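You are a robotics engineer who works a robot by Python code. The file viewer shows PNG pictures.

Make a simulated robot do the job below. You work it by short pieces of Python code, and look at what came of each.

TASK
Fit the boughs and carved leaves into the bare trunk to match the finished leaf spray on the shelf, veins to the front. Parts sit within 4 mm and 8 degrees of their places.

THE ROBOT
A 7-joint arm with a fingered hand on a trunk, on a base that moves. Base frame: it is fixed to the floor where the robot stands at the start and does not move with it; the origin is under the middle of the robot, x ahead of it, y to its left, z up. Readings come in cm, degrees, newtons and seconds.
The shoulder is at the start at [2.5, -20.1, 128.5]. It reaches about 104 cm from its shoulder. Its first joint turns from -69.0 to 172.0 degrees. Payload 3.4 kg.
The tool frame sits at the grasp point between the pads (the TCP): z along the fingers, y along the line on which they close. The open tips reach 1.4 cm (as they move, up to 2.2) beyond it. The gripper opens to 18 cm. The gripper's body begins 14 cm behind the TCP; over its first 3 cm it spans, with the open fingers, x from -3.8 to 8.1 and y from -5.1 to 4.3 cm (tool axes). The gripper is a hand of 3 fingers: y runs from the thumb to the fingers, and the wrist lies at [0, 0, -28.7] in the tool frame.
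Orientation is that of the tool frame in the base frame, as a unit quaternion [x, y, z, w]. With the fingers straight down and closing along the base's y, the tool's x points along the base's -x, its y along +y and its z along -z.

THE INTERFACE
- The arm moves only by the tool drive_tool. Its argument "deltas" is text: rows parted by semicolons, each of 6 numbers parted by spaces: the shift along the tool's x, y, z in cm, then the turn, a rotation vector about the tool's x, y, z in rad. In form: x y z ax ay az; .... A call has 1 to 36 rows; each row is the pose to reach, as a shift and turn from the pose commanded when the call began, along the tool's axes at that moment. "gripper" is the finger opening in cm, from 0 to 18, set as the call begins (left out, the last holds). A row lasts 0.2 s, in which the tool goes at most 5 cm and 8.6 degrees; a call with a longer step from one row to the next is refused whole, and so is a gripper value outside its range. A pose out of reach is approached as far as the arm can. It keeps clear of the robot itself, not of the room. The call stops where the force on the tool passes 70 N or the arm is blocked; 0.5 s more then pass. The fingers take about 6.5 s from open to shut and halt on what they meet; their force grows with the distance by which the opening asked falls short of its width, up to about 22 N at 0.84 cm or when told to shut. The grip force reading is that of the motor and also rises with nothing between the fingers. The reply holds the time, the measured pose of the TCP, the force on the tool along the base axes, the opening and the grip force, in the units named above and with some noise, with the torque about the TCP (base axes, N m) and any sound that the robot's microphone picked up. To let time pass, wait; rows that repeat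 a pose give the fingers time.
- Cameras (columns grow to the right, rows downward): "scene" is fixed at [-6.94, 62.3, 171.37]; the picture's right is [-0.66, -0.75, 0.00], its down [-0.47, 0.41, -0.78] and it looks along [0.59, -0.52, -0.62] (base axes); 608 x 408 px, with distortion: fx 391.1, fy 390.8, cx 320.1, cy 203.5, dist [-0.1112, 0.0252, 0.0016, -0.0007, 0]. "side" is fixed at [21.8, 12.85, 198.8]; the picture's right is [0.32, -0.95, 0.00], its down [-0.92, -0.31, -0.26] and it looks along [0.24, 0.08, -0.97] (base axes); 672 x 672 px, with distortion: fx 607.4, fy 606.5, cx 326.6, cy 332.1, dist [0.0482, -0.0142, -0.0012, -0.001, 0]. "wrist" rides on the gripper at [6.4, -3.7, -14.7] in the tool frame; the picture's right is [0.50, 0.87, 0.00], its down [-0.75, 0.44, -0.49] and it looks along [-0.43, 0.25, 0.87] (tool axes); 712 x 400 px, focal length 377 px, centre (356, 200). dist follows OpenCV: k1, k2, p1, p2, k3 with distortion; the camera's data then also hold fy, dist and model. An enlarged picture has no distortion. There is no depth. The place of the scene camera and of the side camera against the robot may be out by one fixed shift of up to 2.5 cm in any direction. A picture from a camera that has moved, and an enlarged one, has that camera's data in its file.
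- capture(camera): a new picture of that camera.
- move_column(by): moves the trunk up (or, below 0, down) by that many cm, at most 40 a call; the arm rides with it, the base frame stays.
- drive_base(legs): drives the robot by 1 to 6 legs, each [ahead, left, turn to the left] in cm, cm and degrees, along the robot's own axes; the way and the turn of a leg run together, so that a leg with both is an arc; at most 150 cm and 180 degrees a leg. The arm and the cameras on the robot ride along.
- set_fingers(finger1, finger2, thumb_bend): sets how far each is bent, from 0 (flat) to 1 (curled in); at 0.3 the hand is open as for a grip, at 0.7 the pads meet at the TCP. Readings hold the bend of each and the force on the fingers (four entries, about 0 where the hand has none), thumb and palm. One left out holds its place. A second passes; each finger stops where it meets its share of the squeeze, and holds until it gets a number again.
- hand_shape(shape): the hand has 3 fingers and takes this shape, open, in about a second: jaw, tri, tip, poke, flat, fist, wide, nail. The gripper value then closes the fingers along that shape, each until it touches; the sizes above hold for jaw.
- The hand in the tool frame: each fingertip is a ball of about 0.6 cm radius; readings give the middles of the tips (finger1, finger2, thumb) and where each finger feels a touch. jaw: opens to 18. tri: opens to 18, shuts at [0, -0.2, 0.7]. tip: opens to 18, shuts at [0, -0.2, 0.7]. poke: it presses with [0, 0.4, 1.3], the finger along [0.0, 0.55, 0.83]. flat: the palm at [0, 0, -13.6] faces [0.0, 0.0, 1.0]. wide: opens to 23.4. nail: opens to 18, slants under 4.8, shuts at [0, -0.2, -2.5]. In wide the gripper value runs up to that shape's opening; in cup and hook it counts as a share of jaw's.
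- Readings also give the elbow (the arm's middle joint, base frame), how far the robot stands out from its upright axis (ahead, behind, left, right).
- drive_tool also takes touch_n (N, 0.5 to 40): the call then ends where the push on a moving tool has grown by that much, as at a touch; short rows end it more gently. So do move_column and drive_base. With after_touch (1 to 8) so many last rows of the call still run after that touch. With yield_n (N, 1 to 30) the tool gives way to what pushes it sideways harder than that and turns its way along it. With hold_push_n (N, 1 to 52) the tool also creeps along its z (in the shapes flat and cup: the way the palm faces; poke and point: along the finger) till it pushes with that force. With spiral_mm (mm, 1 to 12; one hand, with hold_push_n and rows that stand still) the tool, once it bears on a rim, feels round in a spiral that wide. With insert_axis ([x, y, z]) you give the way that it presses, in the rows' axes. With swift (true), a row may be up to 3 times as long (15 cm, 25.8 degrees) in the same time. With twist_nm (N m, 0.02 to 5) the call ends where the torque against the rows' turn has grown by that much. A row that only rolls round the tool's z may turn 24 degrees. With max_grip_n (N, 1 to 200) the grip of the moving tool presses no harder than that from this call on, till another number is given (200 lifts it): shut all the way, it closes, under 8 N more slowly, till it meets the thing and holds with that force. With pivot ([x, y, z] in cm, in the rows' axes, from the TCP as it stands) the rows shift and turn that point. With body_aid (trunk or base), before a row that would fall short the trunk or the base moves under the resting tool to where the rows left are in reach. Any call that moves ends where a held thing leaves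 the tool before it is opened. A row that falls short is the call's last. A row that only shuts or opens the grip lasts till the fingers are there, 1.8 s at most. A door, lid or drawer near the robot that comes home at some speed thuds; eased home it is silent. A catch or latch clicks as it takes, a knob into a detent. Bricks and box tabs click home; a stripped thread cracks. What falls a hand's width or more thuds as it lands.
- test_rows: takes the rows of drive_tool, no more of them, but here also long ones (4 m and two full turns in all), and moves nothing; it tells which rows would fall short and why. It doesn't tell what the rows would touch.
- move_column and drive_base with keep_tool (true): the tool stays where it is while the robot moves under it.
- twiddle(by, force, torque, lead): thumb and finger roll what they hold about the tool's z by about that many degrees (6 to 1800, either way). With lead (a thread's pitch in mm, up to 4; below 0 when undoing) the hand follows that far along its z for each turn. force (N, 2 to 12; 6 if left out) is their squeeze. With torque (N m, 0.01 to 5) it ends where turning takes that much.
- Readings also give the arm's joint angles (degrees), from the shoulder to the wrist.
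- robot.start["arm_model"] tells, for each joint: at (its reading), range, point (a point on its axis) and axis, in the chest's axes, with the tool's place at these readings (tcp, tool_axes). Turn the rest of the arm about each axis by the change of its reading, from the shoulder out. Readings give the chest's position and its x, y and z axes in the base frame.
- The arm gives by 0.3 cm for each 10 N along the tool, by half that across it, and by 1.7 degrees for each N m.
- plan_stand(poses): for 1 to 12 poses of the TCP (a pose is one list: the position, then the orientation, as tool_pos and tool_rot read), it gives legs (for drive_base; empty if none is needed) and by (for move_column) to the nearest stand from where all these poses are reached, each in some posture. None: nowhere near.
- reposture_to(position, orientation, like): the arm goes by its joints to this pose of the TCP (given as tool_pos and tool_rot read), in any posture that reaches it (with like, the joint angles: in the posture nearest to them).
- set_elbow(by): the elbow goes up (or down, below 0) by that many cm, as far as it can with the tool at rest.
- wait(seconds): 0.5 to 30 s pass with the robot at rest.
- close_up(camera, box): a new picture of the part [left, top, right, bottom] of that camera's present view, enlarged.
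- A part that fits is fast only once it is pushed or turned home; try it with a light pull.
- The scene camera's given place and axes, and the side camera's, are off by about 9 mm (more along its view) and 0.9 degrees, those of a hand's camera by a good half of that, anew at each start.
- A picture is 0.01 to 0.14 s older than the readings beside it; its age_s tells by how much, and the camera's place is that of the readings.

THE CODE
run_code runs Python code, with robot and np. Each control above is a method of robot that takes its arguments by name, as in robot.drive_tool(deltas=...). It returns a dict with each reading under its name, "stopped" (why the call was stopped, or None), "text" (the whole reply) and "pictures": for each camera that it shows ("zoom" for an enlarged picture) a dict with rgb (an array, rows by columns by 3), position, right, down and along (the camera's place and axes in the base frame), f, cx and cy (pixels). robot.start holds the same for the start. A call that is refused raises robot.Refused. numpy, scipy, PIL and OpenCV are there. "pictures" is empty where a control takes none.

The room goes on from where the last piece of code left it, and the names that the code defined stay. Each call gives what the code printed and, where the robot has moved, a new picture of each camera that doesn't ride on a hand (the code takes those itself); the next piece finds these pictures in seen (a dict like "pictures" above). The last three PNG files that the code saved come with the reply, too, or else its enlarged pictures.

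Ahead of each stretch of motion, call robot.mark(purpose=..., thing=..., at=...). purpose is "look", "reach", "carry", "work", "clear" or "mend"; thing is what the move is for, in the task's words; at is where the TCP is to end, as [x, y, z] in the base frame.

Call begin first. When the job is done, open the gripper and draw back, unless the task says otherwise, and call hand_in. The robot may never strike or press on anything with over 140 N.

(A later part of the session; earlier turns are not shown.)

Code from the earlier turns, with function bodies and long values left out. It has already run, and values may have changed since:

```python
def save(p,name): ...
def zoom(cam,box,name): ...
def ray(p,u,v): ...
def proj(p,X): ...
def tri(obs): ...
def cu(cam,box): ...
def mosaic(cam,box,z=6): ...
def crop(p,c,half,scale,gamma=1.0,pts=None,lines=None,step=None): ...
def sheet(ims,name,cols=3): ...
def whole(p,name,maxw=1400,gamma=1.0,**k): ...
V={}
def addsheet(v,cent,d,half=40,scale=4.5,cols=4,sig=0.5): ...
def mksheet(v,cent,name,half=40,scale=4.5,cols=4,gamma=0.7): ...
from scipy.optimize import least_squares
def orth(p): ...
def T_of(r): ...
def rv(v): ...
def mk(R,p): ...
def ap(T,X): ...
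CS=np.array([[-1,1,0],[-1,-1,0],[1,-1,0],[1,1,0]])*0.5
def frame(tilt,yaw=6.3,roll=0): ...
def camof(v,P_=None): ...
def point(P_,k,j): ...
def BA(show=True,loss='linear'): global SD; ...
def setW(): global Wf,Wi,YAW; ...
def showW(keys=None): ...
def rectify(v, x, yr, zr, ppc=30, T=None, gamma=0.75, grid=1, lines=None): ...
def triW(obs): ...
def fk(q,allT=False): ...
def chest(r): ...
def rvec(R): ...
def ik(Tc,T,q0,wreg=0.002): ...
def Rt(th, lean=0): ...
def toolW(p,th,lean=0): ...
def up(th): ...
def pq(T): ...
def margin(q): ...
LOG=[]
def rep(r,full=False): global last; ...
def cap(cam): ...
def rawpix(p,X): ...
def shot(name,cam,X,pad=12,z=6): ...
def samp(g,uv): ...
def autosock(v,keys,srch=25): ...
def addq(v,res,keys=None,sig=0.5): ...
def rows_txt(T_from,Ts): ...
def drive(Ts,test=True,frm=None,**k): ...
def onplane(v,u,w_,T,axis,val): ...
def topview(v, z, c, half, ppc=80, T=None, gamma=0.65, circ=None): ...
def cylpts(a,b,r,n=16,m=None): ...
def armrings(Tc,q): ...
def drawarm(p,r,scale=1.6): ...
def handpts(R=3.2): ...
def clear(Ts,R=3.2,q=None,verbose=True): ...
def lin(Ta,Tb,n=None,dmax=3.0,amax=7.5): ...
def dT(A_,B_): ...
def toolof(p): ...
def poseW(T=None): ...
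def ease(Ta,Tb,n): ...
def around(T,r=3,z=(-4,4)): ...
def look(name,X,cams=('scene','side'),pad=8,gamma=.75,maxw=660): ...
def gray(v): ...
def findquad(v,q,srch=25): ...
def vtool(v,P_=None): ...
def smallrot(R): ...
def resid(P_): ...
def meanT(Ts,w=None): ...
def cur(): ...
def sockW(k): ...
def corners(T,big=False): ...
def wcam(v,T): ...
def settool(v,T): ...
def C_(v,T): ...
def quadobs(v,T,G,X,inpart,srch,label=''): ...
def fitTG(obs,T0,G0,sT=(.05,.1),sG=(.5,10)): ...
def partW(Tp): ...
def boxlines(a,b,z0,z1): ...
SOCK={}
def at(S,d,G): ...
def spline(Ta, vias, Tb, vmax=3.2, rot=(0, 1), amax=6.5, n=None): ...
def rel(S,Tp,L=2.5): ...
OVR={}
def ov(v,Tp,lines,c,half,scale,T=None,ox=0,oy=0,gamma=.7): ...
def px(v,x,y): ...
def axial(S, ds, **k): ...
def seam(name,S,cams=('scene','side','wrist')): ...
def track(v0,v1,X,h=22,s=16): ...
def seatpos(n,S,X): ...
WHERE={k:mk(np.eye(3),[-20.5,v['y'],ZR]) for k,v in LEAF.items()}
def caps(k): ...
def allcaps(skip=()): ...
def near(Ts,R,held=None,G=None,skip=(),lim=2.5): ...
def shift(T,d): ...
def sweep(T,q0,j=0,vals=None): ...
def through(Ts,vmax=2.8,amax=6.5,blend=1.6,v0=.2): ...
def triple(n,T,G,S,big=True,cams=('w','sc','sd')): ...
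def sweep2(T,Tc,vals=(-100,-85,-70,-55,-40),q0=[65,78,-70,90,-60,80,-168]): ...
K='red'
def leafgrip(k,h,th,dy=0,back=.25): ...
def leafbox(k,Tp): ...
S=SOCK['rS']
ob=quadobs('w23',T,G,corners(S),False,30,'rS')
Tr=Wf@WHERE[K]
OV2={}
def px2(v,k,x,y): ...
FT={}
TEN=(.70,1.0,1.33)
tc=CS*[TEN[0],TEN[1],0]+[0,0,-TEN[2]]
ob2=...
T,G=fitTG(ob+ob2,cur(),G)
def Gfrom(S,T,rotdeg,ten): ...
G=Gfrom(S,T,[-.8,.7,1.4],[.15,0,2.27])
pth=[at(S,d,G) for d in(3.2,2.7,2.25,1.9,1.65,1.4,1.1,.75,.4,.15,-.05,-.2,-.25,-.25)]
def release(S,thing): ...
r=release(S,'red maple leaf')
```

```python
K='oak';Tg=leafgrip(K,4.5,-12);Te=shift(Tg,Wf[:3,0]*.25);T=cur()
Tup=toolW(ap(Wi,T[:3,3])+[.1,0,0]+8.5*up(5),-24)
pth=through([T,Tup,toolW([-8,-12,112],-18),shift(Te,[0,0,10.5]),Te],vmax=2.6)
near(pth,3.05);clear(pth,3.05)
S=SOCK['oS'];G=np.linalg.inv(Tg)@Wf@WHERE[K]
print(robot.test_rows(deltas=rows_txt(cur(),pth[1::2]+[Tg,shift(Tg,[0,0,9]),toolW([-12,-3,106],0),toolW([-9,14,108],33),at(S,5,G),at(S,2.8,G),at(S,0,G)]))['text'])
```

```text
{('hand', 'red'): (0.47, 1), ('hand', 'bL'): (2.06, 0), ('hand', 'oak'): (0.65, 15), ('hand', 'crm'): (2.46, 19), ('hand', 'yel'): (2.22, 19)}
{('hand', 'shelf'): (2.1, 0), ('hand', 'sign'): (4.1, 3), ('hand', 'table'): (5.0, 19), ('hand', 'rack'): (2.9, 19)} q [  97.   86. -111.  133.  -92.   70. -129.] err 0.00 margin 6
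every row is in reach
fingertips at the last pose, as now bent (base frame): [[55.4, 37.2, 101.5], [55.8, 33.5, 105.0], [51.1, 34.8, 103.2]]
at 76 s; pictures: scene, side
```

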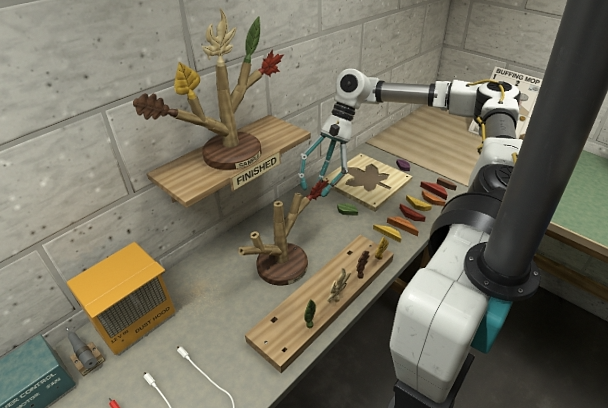

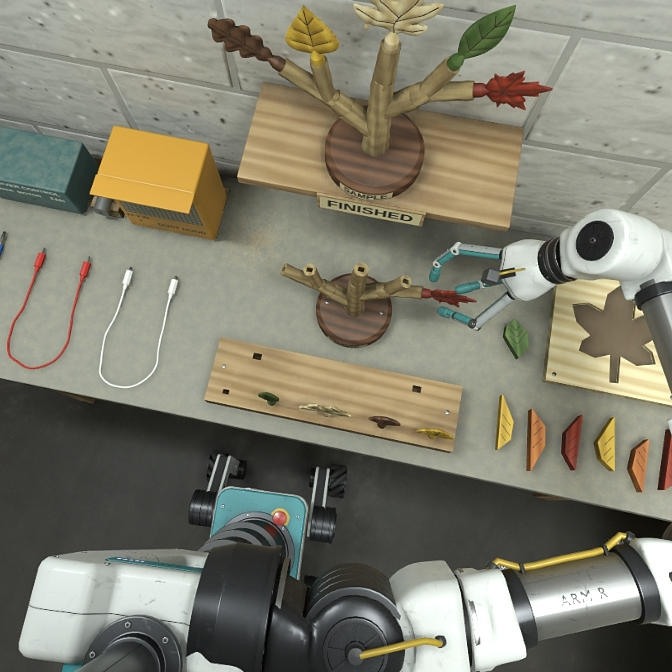

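```python
robot.mark(purpose='reach',thing='brown oak leaf',at=[float(x) for x in Tg[:3,3]])
r=drive(pth);print(poseW(),'want',poseW(Tg))
assert r['stopped'] is None and np.linalg.norm(cur()[:3,3]-Te[:3,3])<.6
look('26',leafbox(K,Wf@WHERE[K]),('scene','side','wrist'),pad=14)
r=drive(lin(cur(),Tg,2)+[Tg]*7,gripper=0,max_grip_n=13);print(poseW())
look('27',leafbox(K,Wf@WHERE[K]),('scene','side','wrist'),pad=14)
```

```text
t: 80.1 | tool_pos: [36.89, 7.41, 93.37] | tool_rot: [0.661, 0.743, 0.071, -0.077] | contact_force: [-0.3, 0.3, -0.7] | ft_torque: [-0.01, 0.01, 0.0] | finger_gap: 4.82 | grip_force: 0.0 | finger forces: [0.1, 0.0, 0.1, 0.1, 0.0, 0.0] | fingertips: [[2.64, 1.44, 0.63], [-2.61, 1.45, 0.77], [-0.04, -3.02, 0.64]] | joint angles: [98.6, 86.4, -112.0, 134.2, -92.6, 69.8, -128.8] | elbow: [22.74, -29.82, 127.94] | joints allow a turn about the tool's z of: [300.0, -40.0] | STOPPED: None
[-20.078  -9.21   93.428] tilt -12.07 back -0.24 roll -0.06 want [-20.24   -9.146  93.515] tilt -12.00 back -0.00 roll 0.00
t: 82.5 | tool_pos: [36.84, 7.6, 93.7] | tool_rot: [0.661, 0.743, 0.067, -0.078] | contact_force: [0.1, 0.7, 0.3] | mean force: [0.15, -0.1, 0.03] | ft_torque: [0.04, 0.0, 0.02] | finger_gap: 1.24 | grip_force: 12.9 | finger forces: [10.8, 10.6, 0.1, 0.0, 13.9, 0.0] | fingertips: [[0.42, 0.5, 0.5], [-0.43, 0.47, 0.67], [-0.03, -1.11, 0.53]] | touch: [[0.28, 0.23, 0.61], [-0.22, 0.13, 0.58], [0.0, -0.8, 0.63]] | joint angles: [98.7, 86.0, -111.8, 134.2, -92.2, 70.4, -128.4] | elbow: [23.0, -29.73, 127.94] | joints allow a turn about the tool's z of: [300.0, -40.0] | STOPPED: None
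[-20.131  -9.092  93.682] tilt -11.82 back 0.20 roll -0.14
at 83 s; pictures: scene, side, L26.png, L27.png
```

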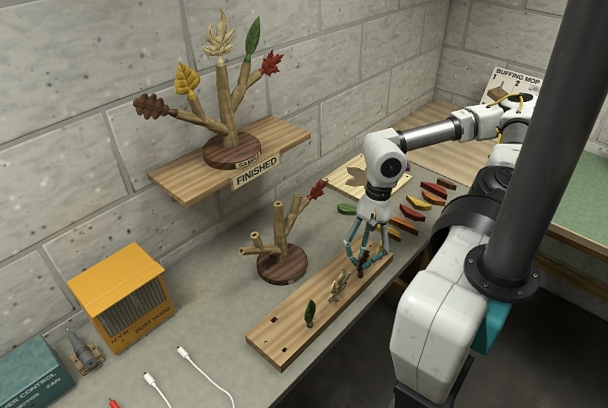

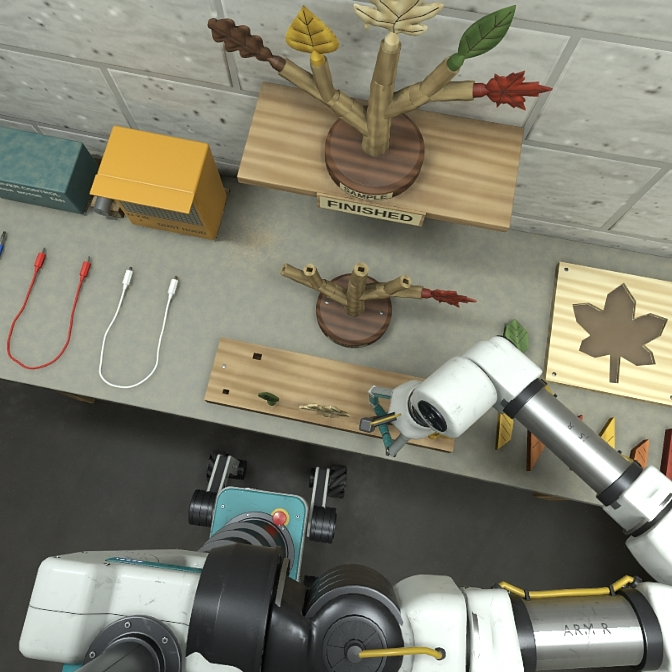

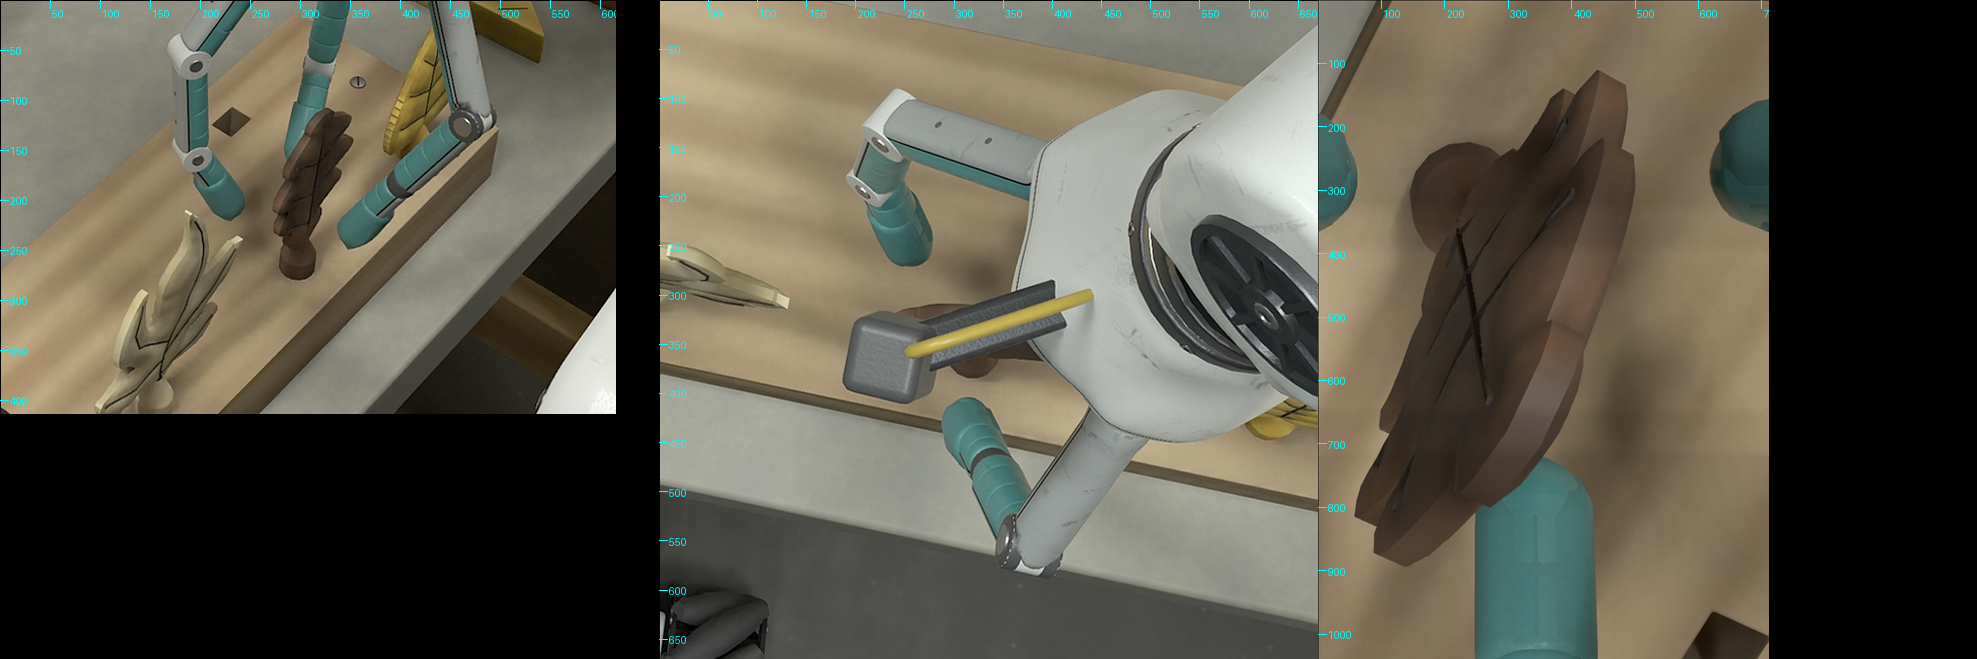

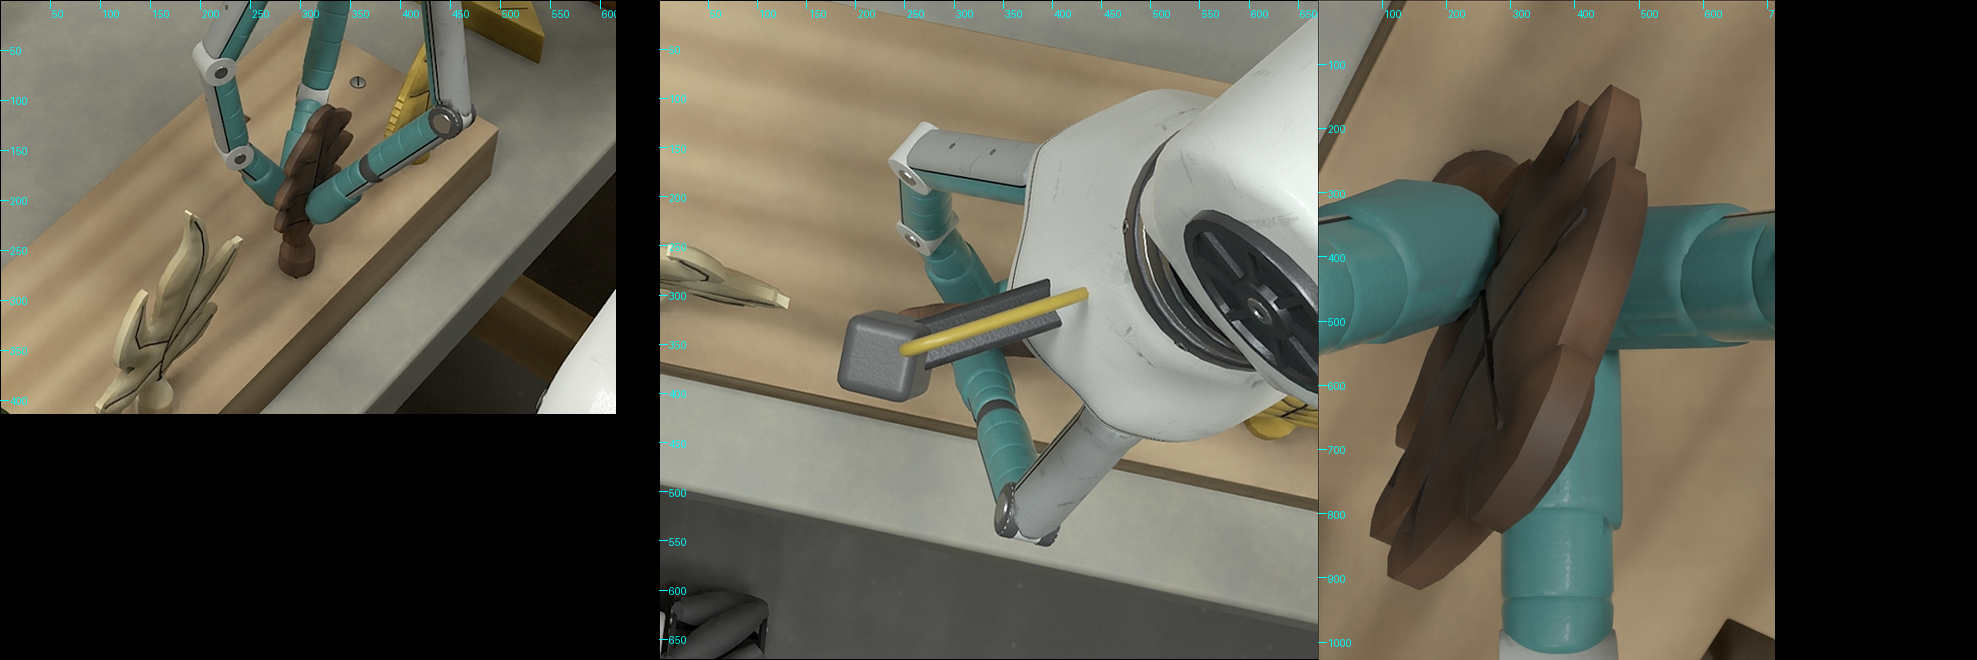

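```python
T=cur();G=np.linalg.inv(T)@Wf@shift(WHERE[K],[0,0,.15]);S=SOCK['oS'];Tpre=at(S,2.8,G);print(poseW(Tpre))
lift=[shift(T,[0,0,z]) for z in(.3,.9,1.8)]
pth=lift+through([lift[-1],shift(T,[0,0,8]),toolW([-12,-4,105],0),toolW([-9.5,13,107],33),shift(at(S,5.5,G),Wf[:3,0]*-5),shift(at(S,4.8,G),Wf[:3,0]*-.5),Tpre],vmax=2.7,v0=.5)
near(pth,1.1,K,G);q=clear(pth+[at(S,0,G)],1.1)
robot.mark(purpose='carry',thing='brown oak leaf',at=[float(x) for x in at(S,0,G)[:3,3]])
r=drive(pth);print(poseW(),'want',poseW(Tpre));rel(S,cur()@G,1.6)
look('28',np.r_[leafbox(K,cur()@G),[S[:3,3]]],('scene','side','wrist'),pad=20)
triple('28',cur(),G,S,False)
```

```text
[  0.385  19.148 105.471] tilt 43.66 back 0.20 roll -0.14
{('part', 'bR'): (-0.26, 23)}
{('hand', 'shelf'): (2.6, 23), ('hand', 'table'): (5.7, 0), ('hand', 'rack'): (3.6, 0), ('hand', 'hood'): (4.7, 24)} q [ 108.  -12. -126.   58.  -72.  108. -118.] err 0.00 margin 3
t: 87.7 | tool_pos: [53.6, 38.17, 105.29] | tool_rot: [0.615, 0.695, -0.246, 0.279] | contact_force: [0.3, -0.7, 0.3] | ft_torque: [-0.03, 0.01, -0.02] | finger_gap: 1.13 | grip_force: 13.5 | finger forces: [10.6, 10.6, 0.0, 0.0, 17.4, 0.1] | fingertips: [[0.47, 0.2, 0.58], [-0.46, 0.28, 0.56], [-0.01, -1.28, 0.57]] | touch: [[0.33, -0.04, 0.66], [-0.46, -0.03, 0.76], [-0.01, -0.99, 0.59]] | joint angles: [109.2, -14.4, -124.8, 55.9, -71.7, 109.4, -118.1] | elbow: [42.36, 25.57, 138.19] | joints allow a turn about the tool's z of: [290.0, -50.0] | STOPPED: None
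[  0.134  19.372 105.332] tilt 43.65 back -0.26 roll 0.14 want [  0.385  19.148 105.471] tilt 43.66 back 0.20 roll -0.14
in socket frame: foot [-0.205  0.242  2.902] tenon end [-0.191  0.242  1.302] rot [ 0.013 -0.51   0.181]
at 88 s; pictures: scene, side, L28.png, a1.png
```

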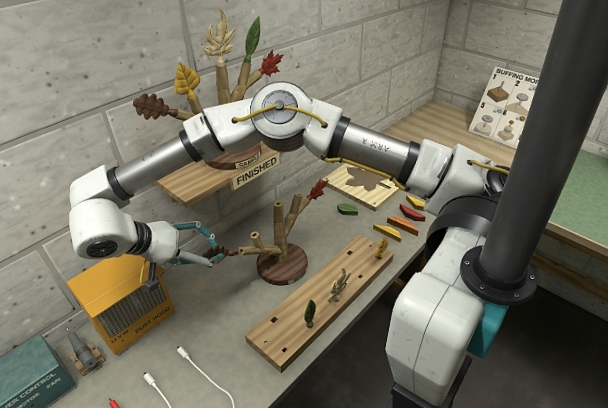

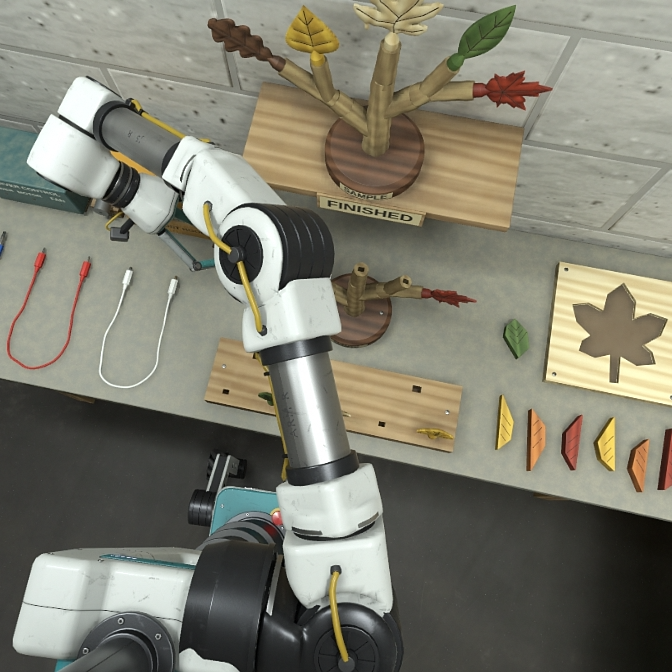

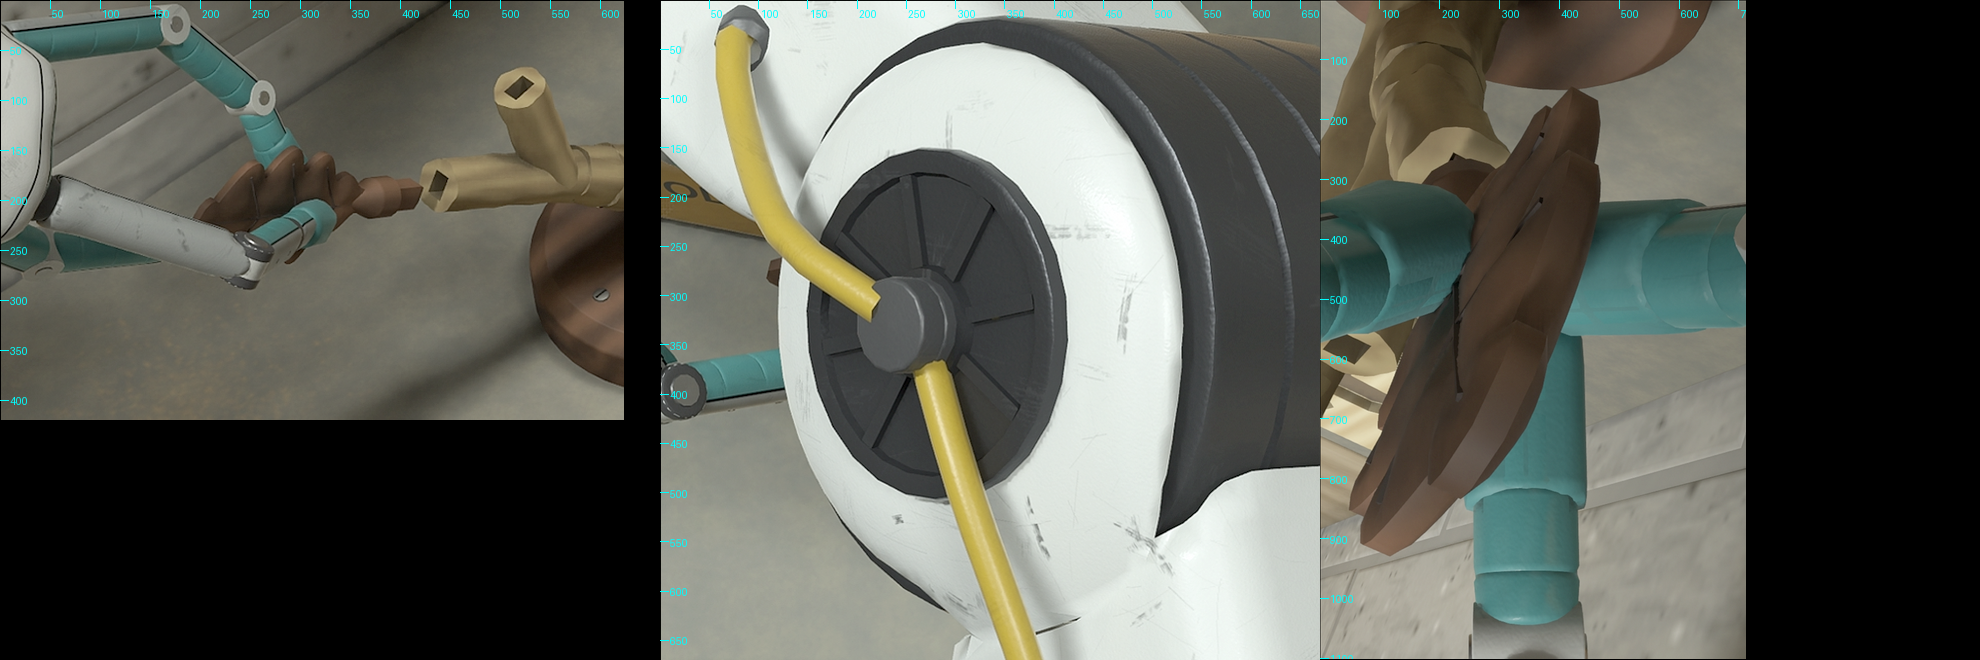

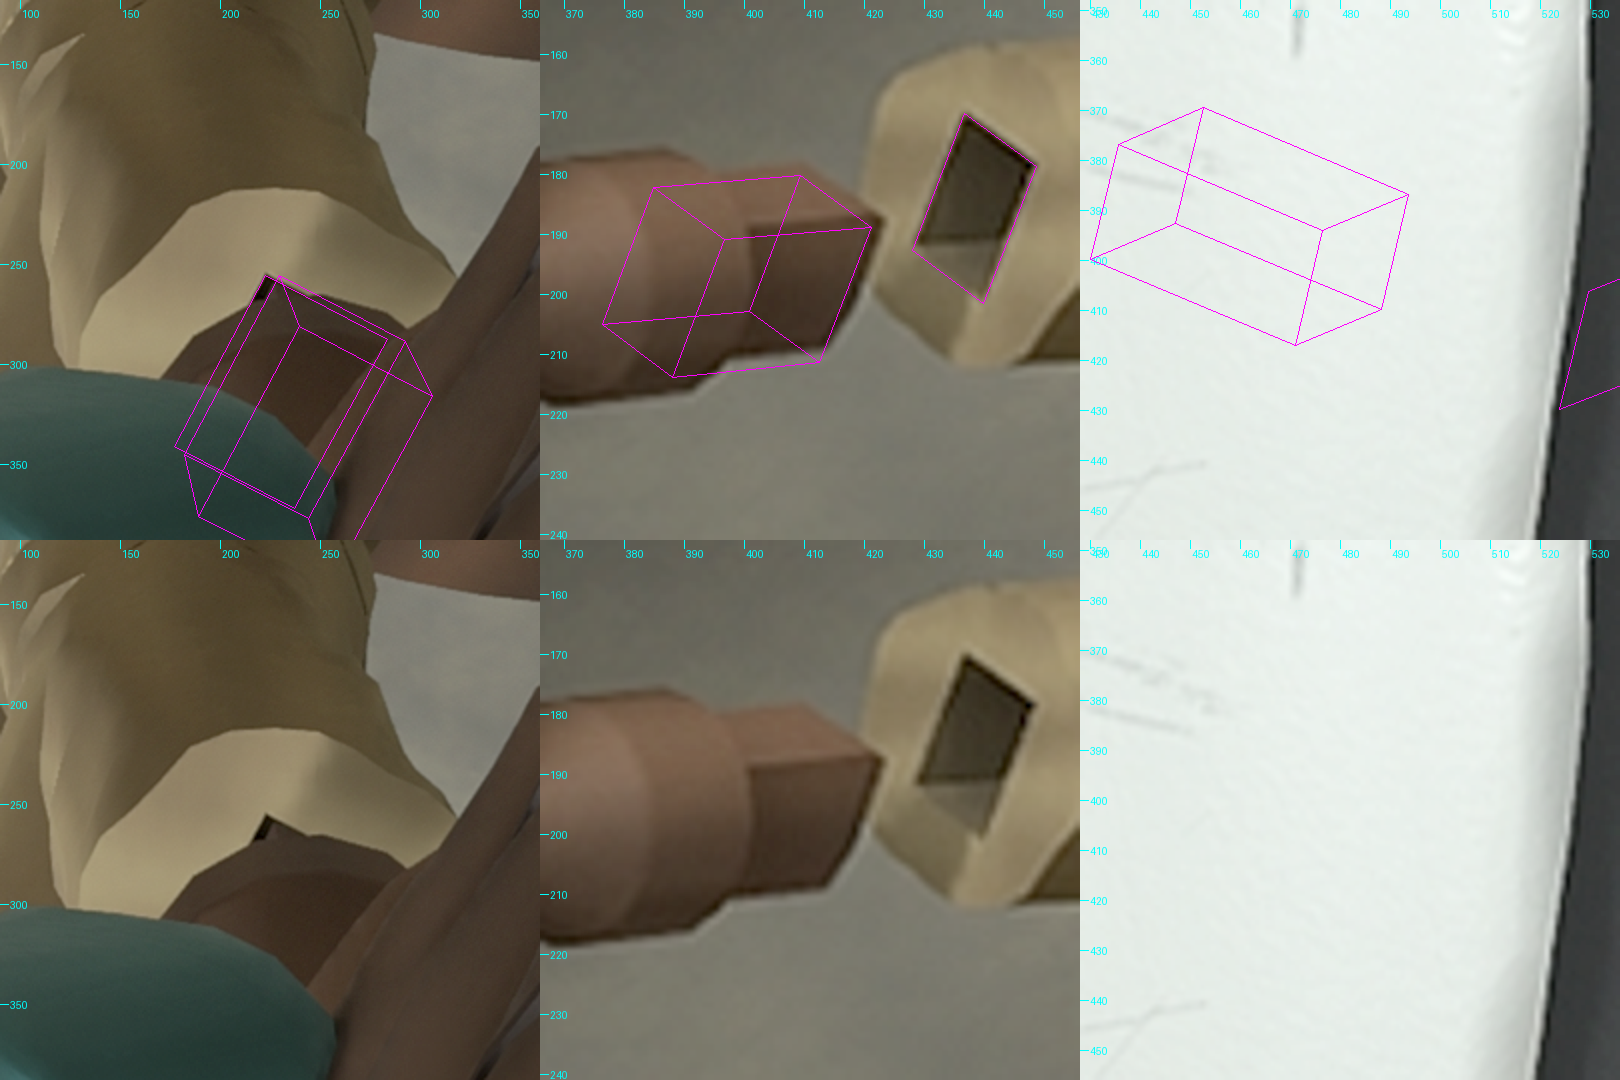

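```python
OVT=dict(OVR)
def circ(r_,z): a=np.linspace(0,2*np.pi,49);return np.c_[r_*np.cos(a),r_*np.sin(a),0*a+z]
def pair(va,vb,Ta,Tb,c,half,scale,name,gamma=.55,lines=()):
    ims=[]
    for i,(v,Tp) in enumerate(((va,Ta),(vb,Tb))):
        Tt=V[v]['r'].get('Tf') if V[v]['cam']=='wrist' else np.eye(4)
        if V[v]['cam']=='wrist': settool(v,Tt)
        ims.append(ov(v,Tp,lines,c,half,scale,Tt,i*int(2*half*scale),0,gamma))
    sheet(ims,name,2)
Tr=Wf@WHERE[K];T=cur()
pair('w26','w28',Tr,T@G,[0,0,5.5],410,1.2,'a2.png',lines=[circ(.76,0)]);pair('sc26','sc28',Tr,T@G,[0,0,4.3],110,4,'a3.png')
```

```text
at 88 s; pictures: a2.png, a3.png
```

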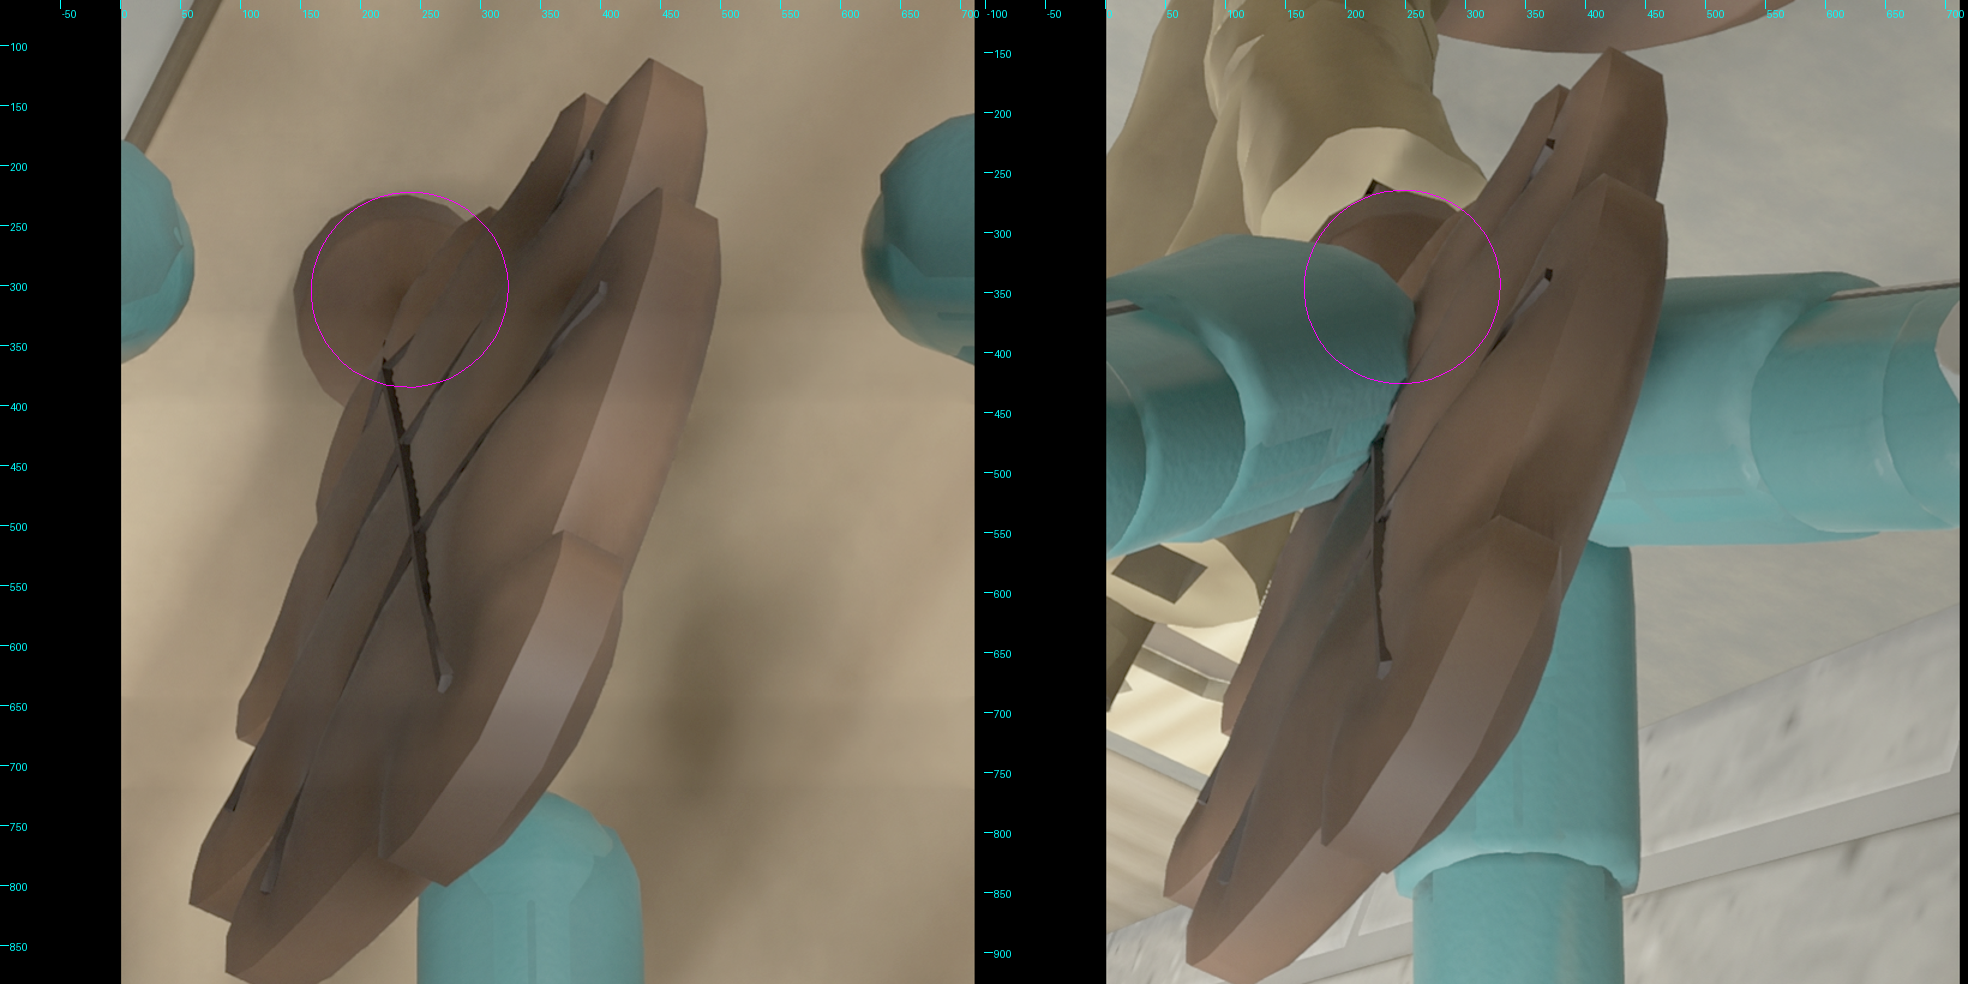

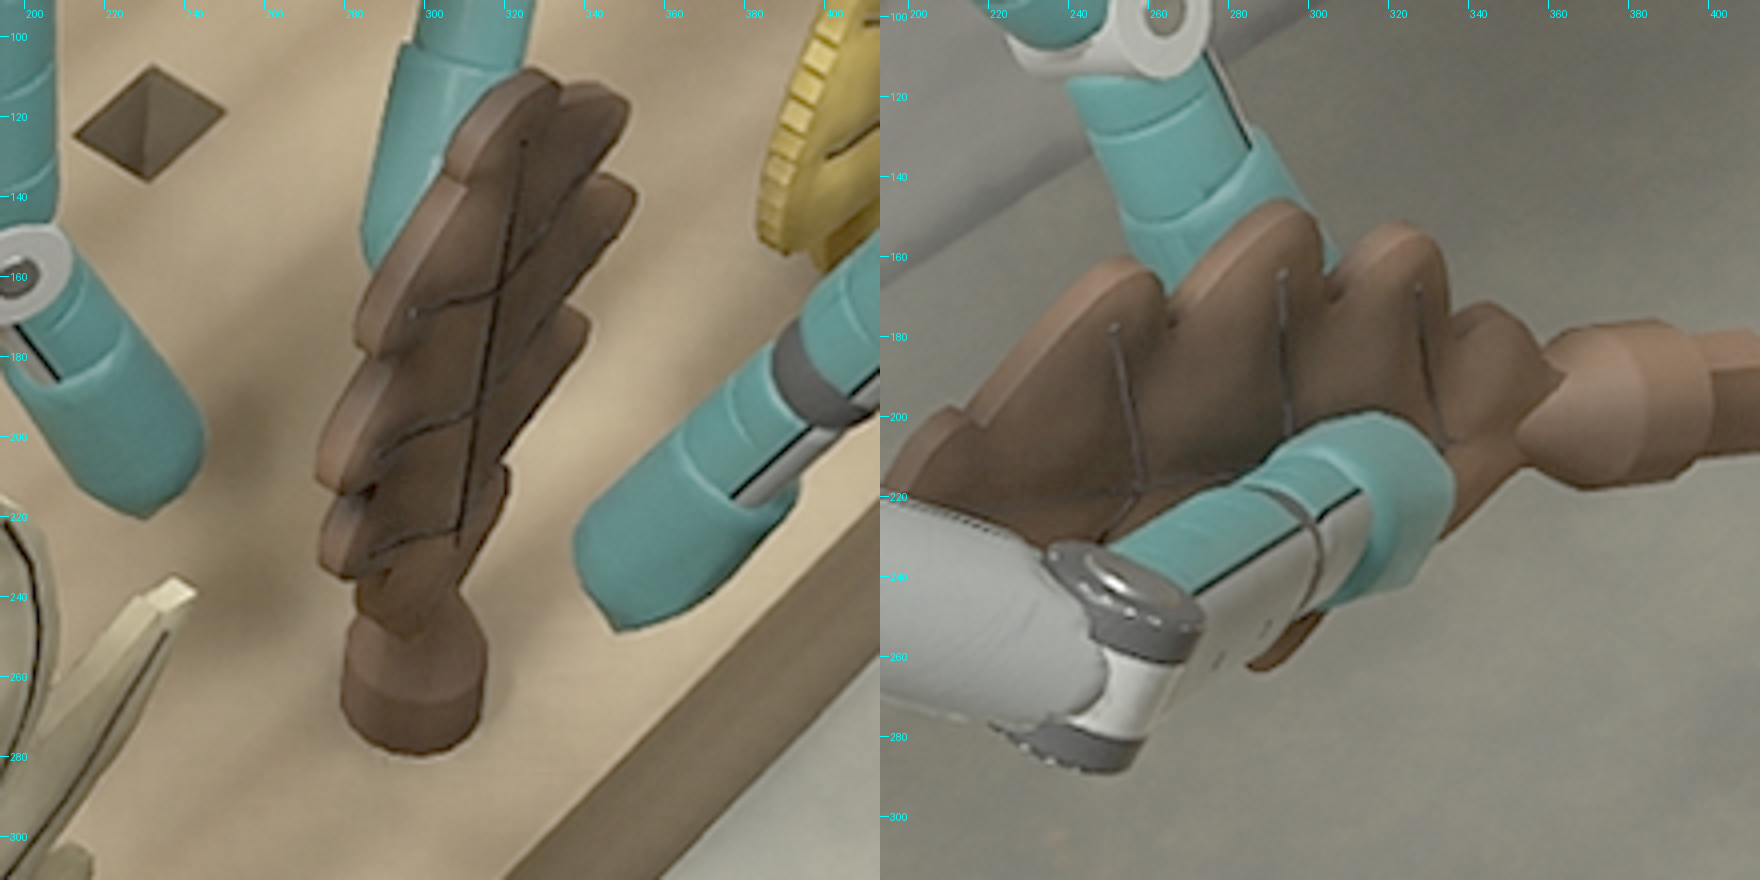

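```python
def fitleaf(feats,known,static,Tr,T,G,now,rackT):
    # feats: name -> [(view,uv,sig)], unknown points of the leaf; known: (view,Xpart,uv,sig); static: (view,Xworld,uv,sig)
    names=list(feats);X0=[]
    for n in names:
        v,uv,_=([o for o in feats[n] if V[o[0]]['cam']=='scene'] or feats[n])[0];X0.append(onplane(v,*uv,T@G if v in now else Tr,0,-.3))
    X0=np.array(X0);X0[:,2]=np.clip(X0[:,2],1,11)
    def un(x):
        d=lambda T,y:mk(rv(y[3:6])@T[:3,:3],T[:3,3]+y[:3])
        return d(T,x[:6]),G@mk(rv(x[9:12]),x[6:9]),d(rackT,x[12:18]),x[18:].reshape(-1,3)
    def f(x):
        T1,G1,T2,X=un(x);C=lambda v:C_(v,T1 if v in now else T2);Tp=lambda v:T1@G1 if v in now else Tr
        r=[(proj(C(v),ap(Tp(v),X[i]))-uv)/s for i,n in enumerate(names) for v,uv,s in feats[n]]
        r+=[(proj(C(v),ap(Tp(v),Y))-uv)/s for v,Y,uv,s in known]+[(proj(C(v),Y)-uv)/s for v,Y,uv,s in static]
        return np.concatenate(r+[x[:3]/.06,x[3:6]/np.radians(.1),x[6:9]/.5,x[9:12]/.15,x[12:15]/.06,x[15:18]/np.radians(.1),(X[:,0]+.3)/.2,(X[:,2]-X0[:,2])/2])
    s=least_squares(f,np.r_[np.zeros(18),X0.ravel()],x_scale='jac');T1,G1,T2,X=un(s.x);sd=np.sqrt(np.diag(np.linalg.inv(s.jac.T@s.jac)))
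    print('rms %.2f max %.1f at %d'%(np.sqrt(np.mean(s.fun**2)),np.abs(s.fun).max(),np.abs(s.fun).argmax()//2),'dT',dT(T1,T),'sdG',sd[6:9],np.degrees(sd[9:12]));print({n:np.round(y,2).tolist() for n,y in zip(names,X)})
    return T1,G1
SG=lambda v:1.5 if v[0]=='w' else .6
F=lambda **d:[(v,px(v,*q),SG(v)) for v,q in d.items()]
feats=dict(top=F(w26=(445,681),sc26=(524,141),w28=(1385,667)),lu=F(w26=(603,286),sc26=(412,315),w28=(1549,274)),lm=F(w26=(591,154),sc26=(378,457),w28=(1551,144)),
 j=F(w26=(416,531),sc26=(499,292),w28=(1379,520),sc28=(1139,486)),ru=F(w26=(265,889),w28=(1224,882),sc28=(1115,328)),rm=F(w26=(232,806),w28=(1204,800),sc28=(1282,274)),jl=F(sc26=(460,528),w26=(385,368),sc28=(1444,441)),
 c1=F(w26=(651,57),w28=(1612,46)),c2=F(w26=(189,903),w28=(1163,894)))
known=[('w26',np.zeros(3),px('w26',392,292),2),('w28',np.zeros(3),px('w28',1394,289),3)]
OVR.update(OVT)
known+=[('sc28',tc[j],px('sc28',x,y),.4) for j,x,y in[(0,826,886),(1,872,754),(2,803,703)]]
static=[('w28',corners(S)[0],px('w28',266,813),1)]
T,G=fitleaf(feats,known,static,Tr,T,G,('w28','sc28'),V['w26']['r']['Tf']);D=rel(S,T@G,1.6);print(poseW(at(S,0,G)))
```

```text
rms 0.66 max 1.5 at 12 dT [ 0.034 -0.037  0.017  0.067  0.06  -0.093] sdG [0.019 0.015 0.043] [0.158 0.13  0.209]
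{'top': [-0.59, -0.02, 9.32], 'lu': [-0.53, 1.7, 8.05], 'lm': [-0.49, 2.08, 6.18], 'j': [-0.51, 0.01, 7.04], 'ru': [-0.55, -1.74, 8.12], 'rm': [-0.5, -2.09, 6.22], 'jl': [-0.35, -0.0, 3.14], 'c1': [-0.41, 2.67, 5.94], 'c2': [-0.48, -2.67, 6.37]}
in socket frame: foot [-0.239  0.144  2.927] tenon end [-0.188  0.141  1.328] rot [-0.14  -1.841  1.065]
[  0.572  16.817 103.817] tilt 43.42 back 1.43 roll -1.31
at 88 s; pictures: none, as the robot has not moved
```

```python
LOG[-1]['Tf']=T
Sr=SOCK['rS']
ls=[np.array([FT['tipB'],FT['tipF']]),np.array([FT['lobeB'],FT['lobeF']]),circ(.76,0)]
sheet([ov('sd25',Sr,ls,[0,0,4.5],180,2.5),ov('sc25',Sr,ls,[0,0,4.5],90,5)],'a2.png')
```

```text
at 88 s; pictures: a2.png
```

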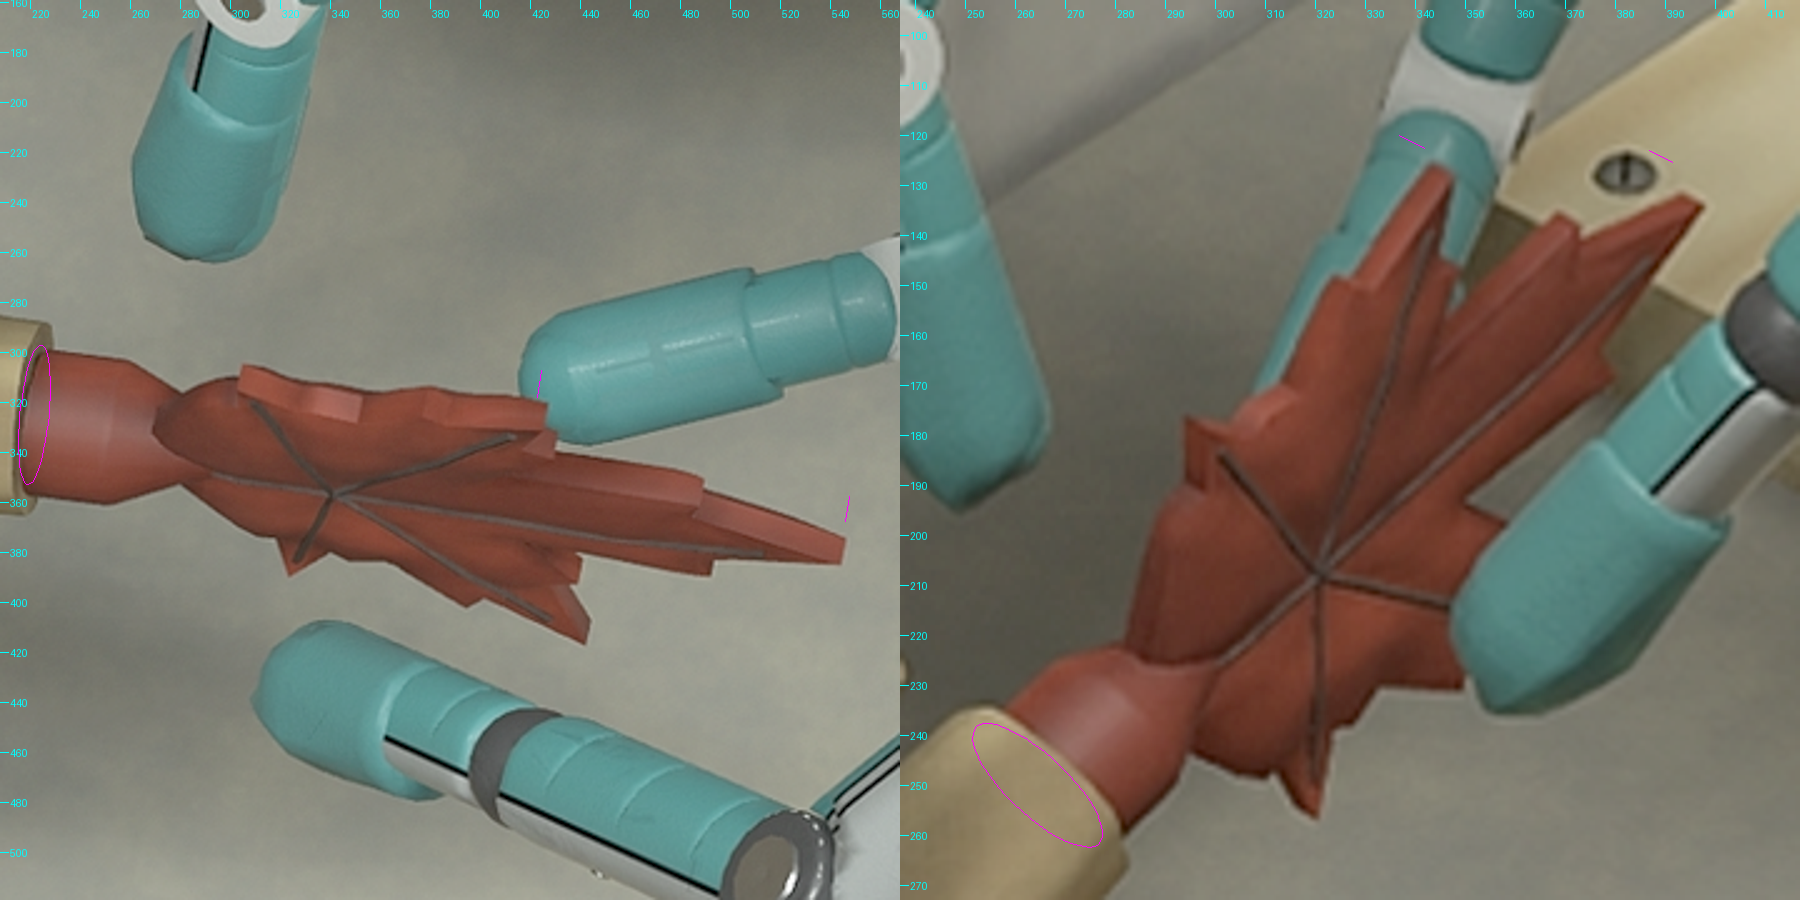

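```python
pth=[at(S,d,G) for d in(2.6,2.25,1.95,1.7,1.45,1.1,.75,.4,.15,-.05,-.22,-.3,-.3)]
r=drive(pth,touch_n=6);print(S[:3,:3].T@np.array(r.get('mean force',r['contact_force'])))
rel(S,cur()@G,1.6);seam('29',S,('scene','wrist'))
```

```text
t: 90.7 | tool_pos: [54.35, 35.58, 103.87] | tool_rot: [0.629, 0.683, -0.252, 0.273] | contact_force: [-0.5, 4.0, 3.3] | ft_torque: [0.01, 0.01, -0.03] | finger_gap: 1.17 | grip_force: 13.0 | finger forces: [10.7, 11.3, 0.0, 0.0, 18.1, 0.0] | fingertips: [[0.47, 0.2, 0.58], [-0.46, 0.28, 0.56], [-0.01, -1.28, 0.57]] | touch: [[0.47, -0.05, 0.57], [-0.41, -0.04, 0.77], [-0.04, -1.09, 0.6]] | joint angles: [108.2, -10.9, -125.6, 58.5, -72.1, 108.1, -116.2] | elbow: [43.33, 23.26, 137.7] | joints allow a turn about the tool's z of: [290.0, -50.0] | STOPPED: None
[-0.025 -0.435  5.191]
in socket frame: foot [ 0.031 -0.063 -0.096] tenon end [ 0.03  -0.067 -1.696] rot [-0.135  0.048 -0.149]
at 91 s; pictures: scene, side, S29.png
```

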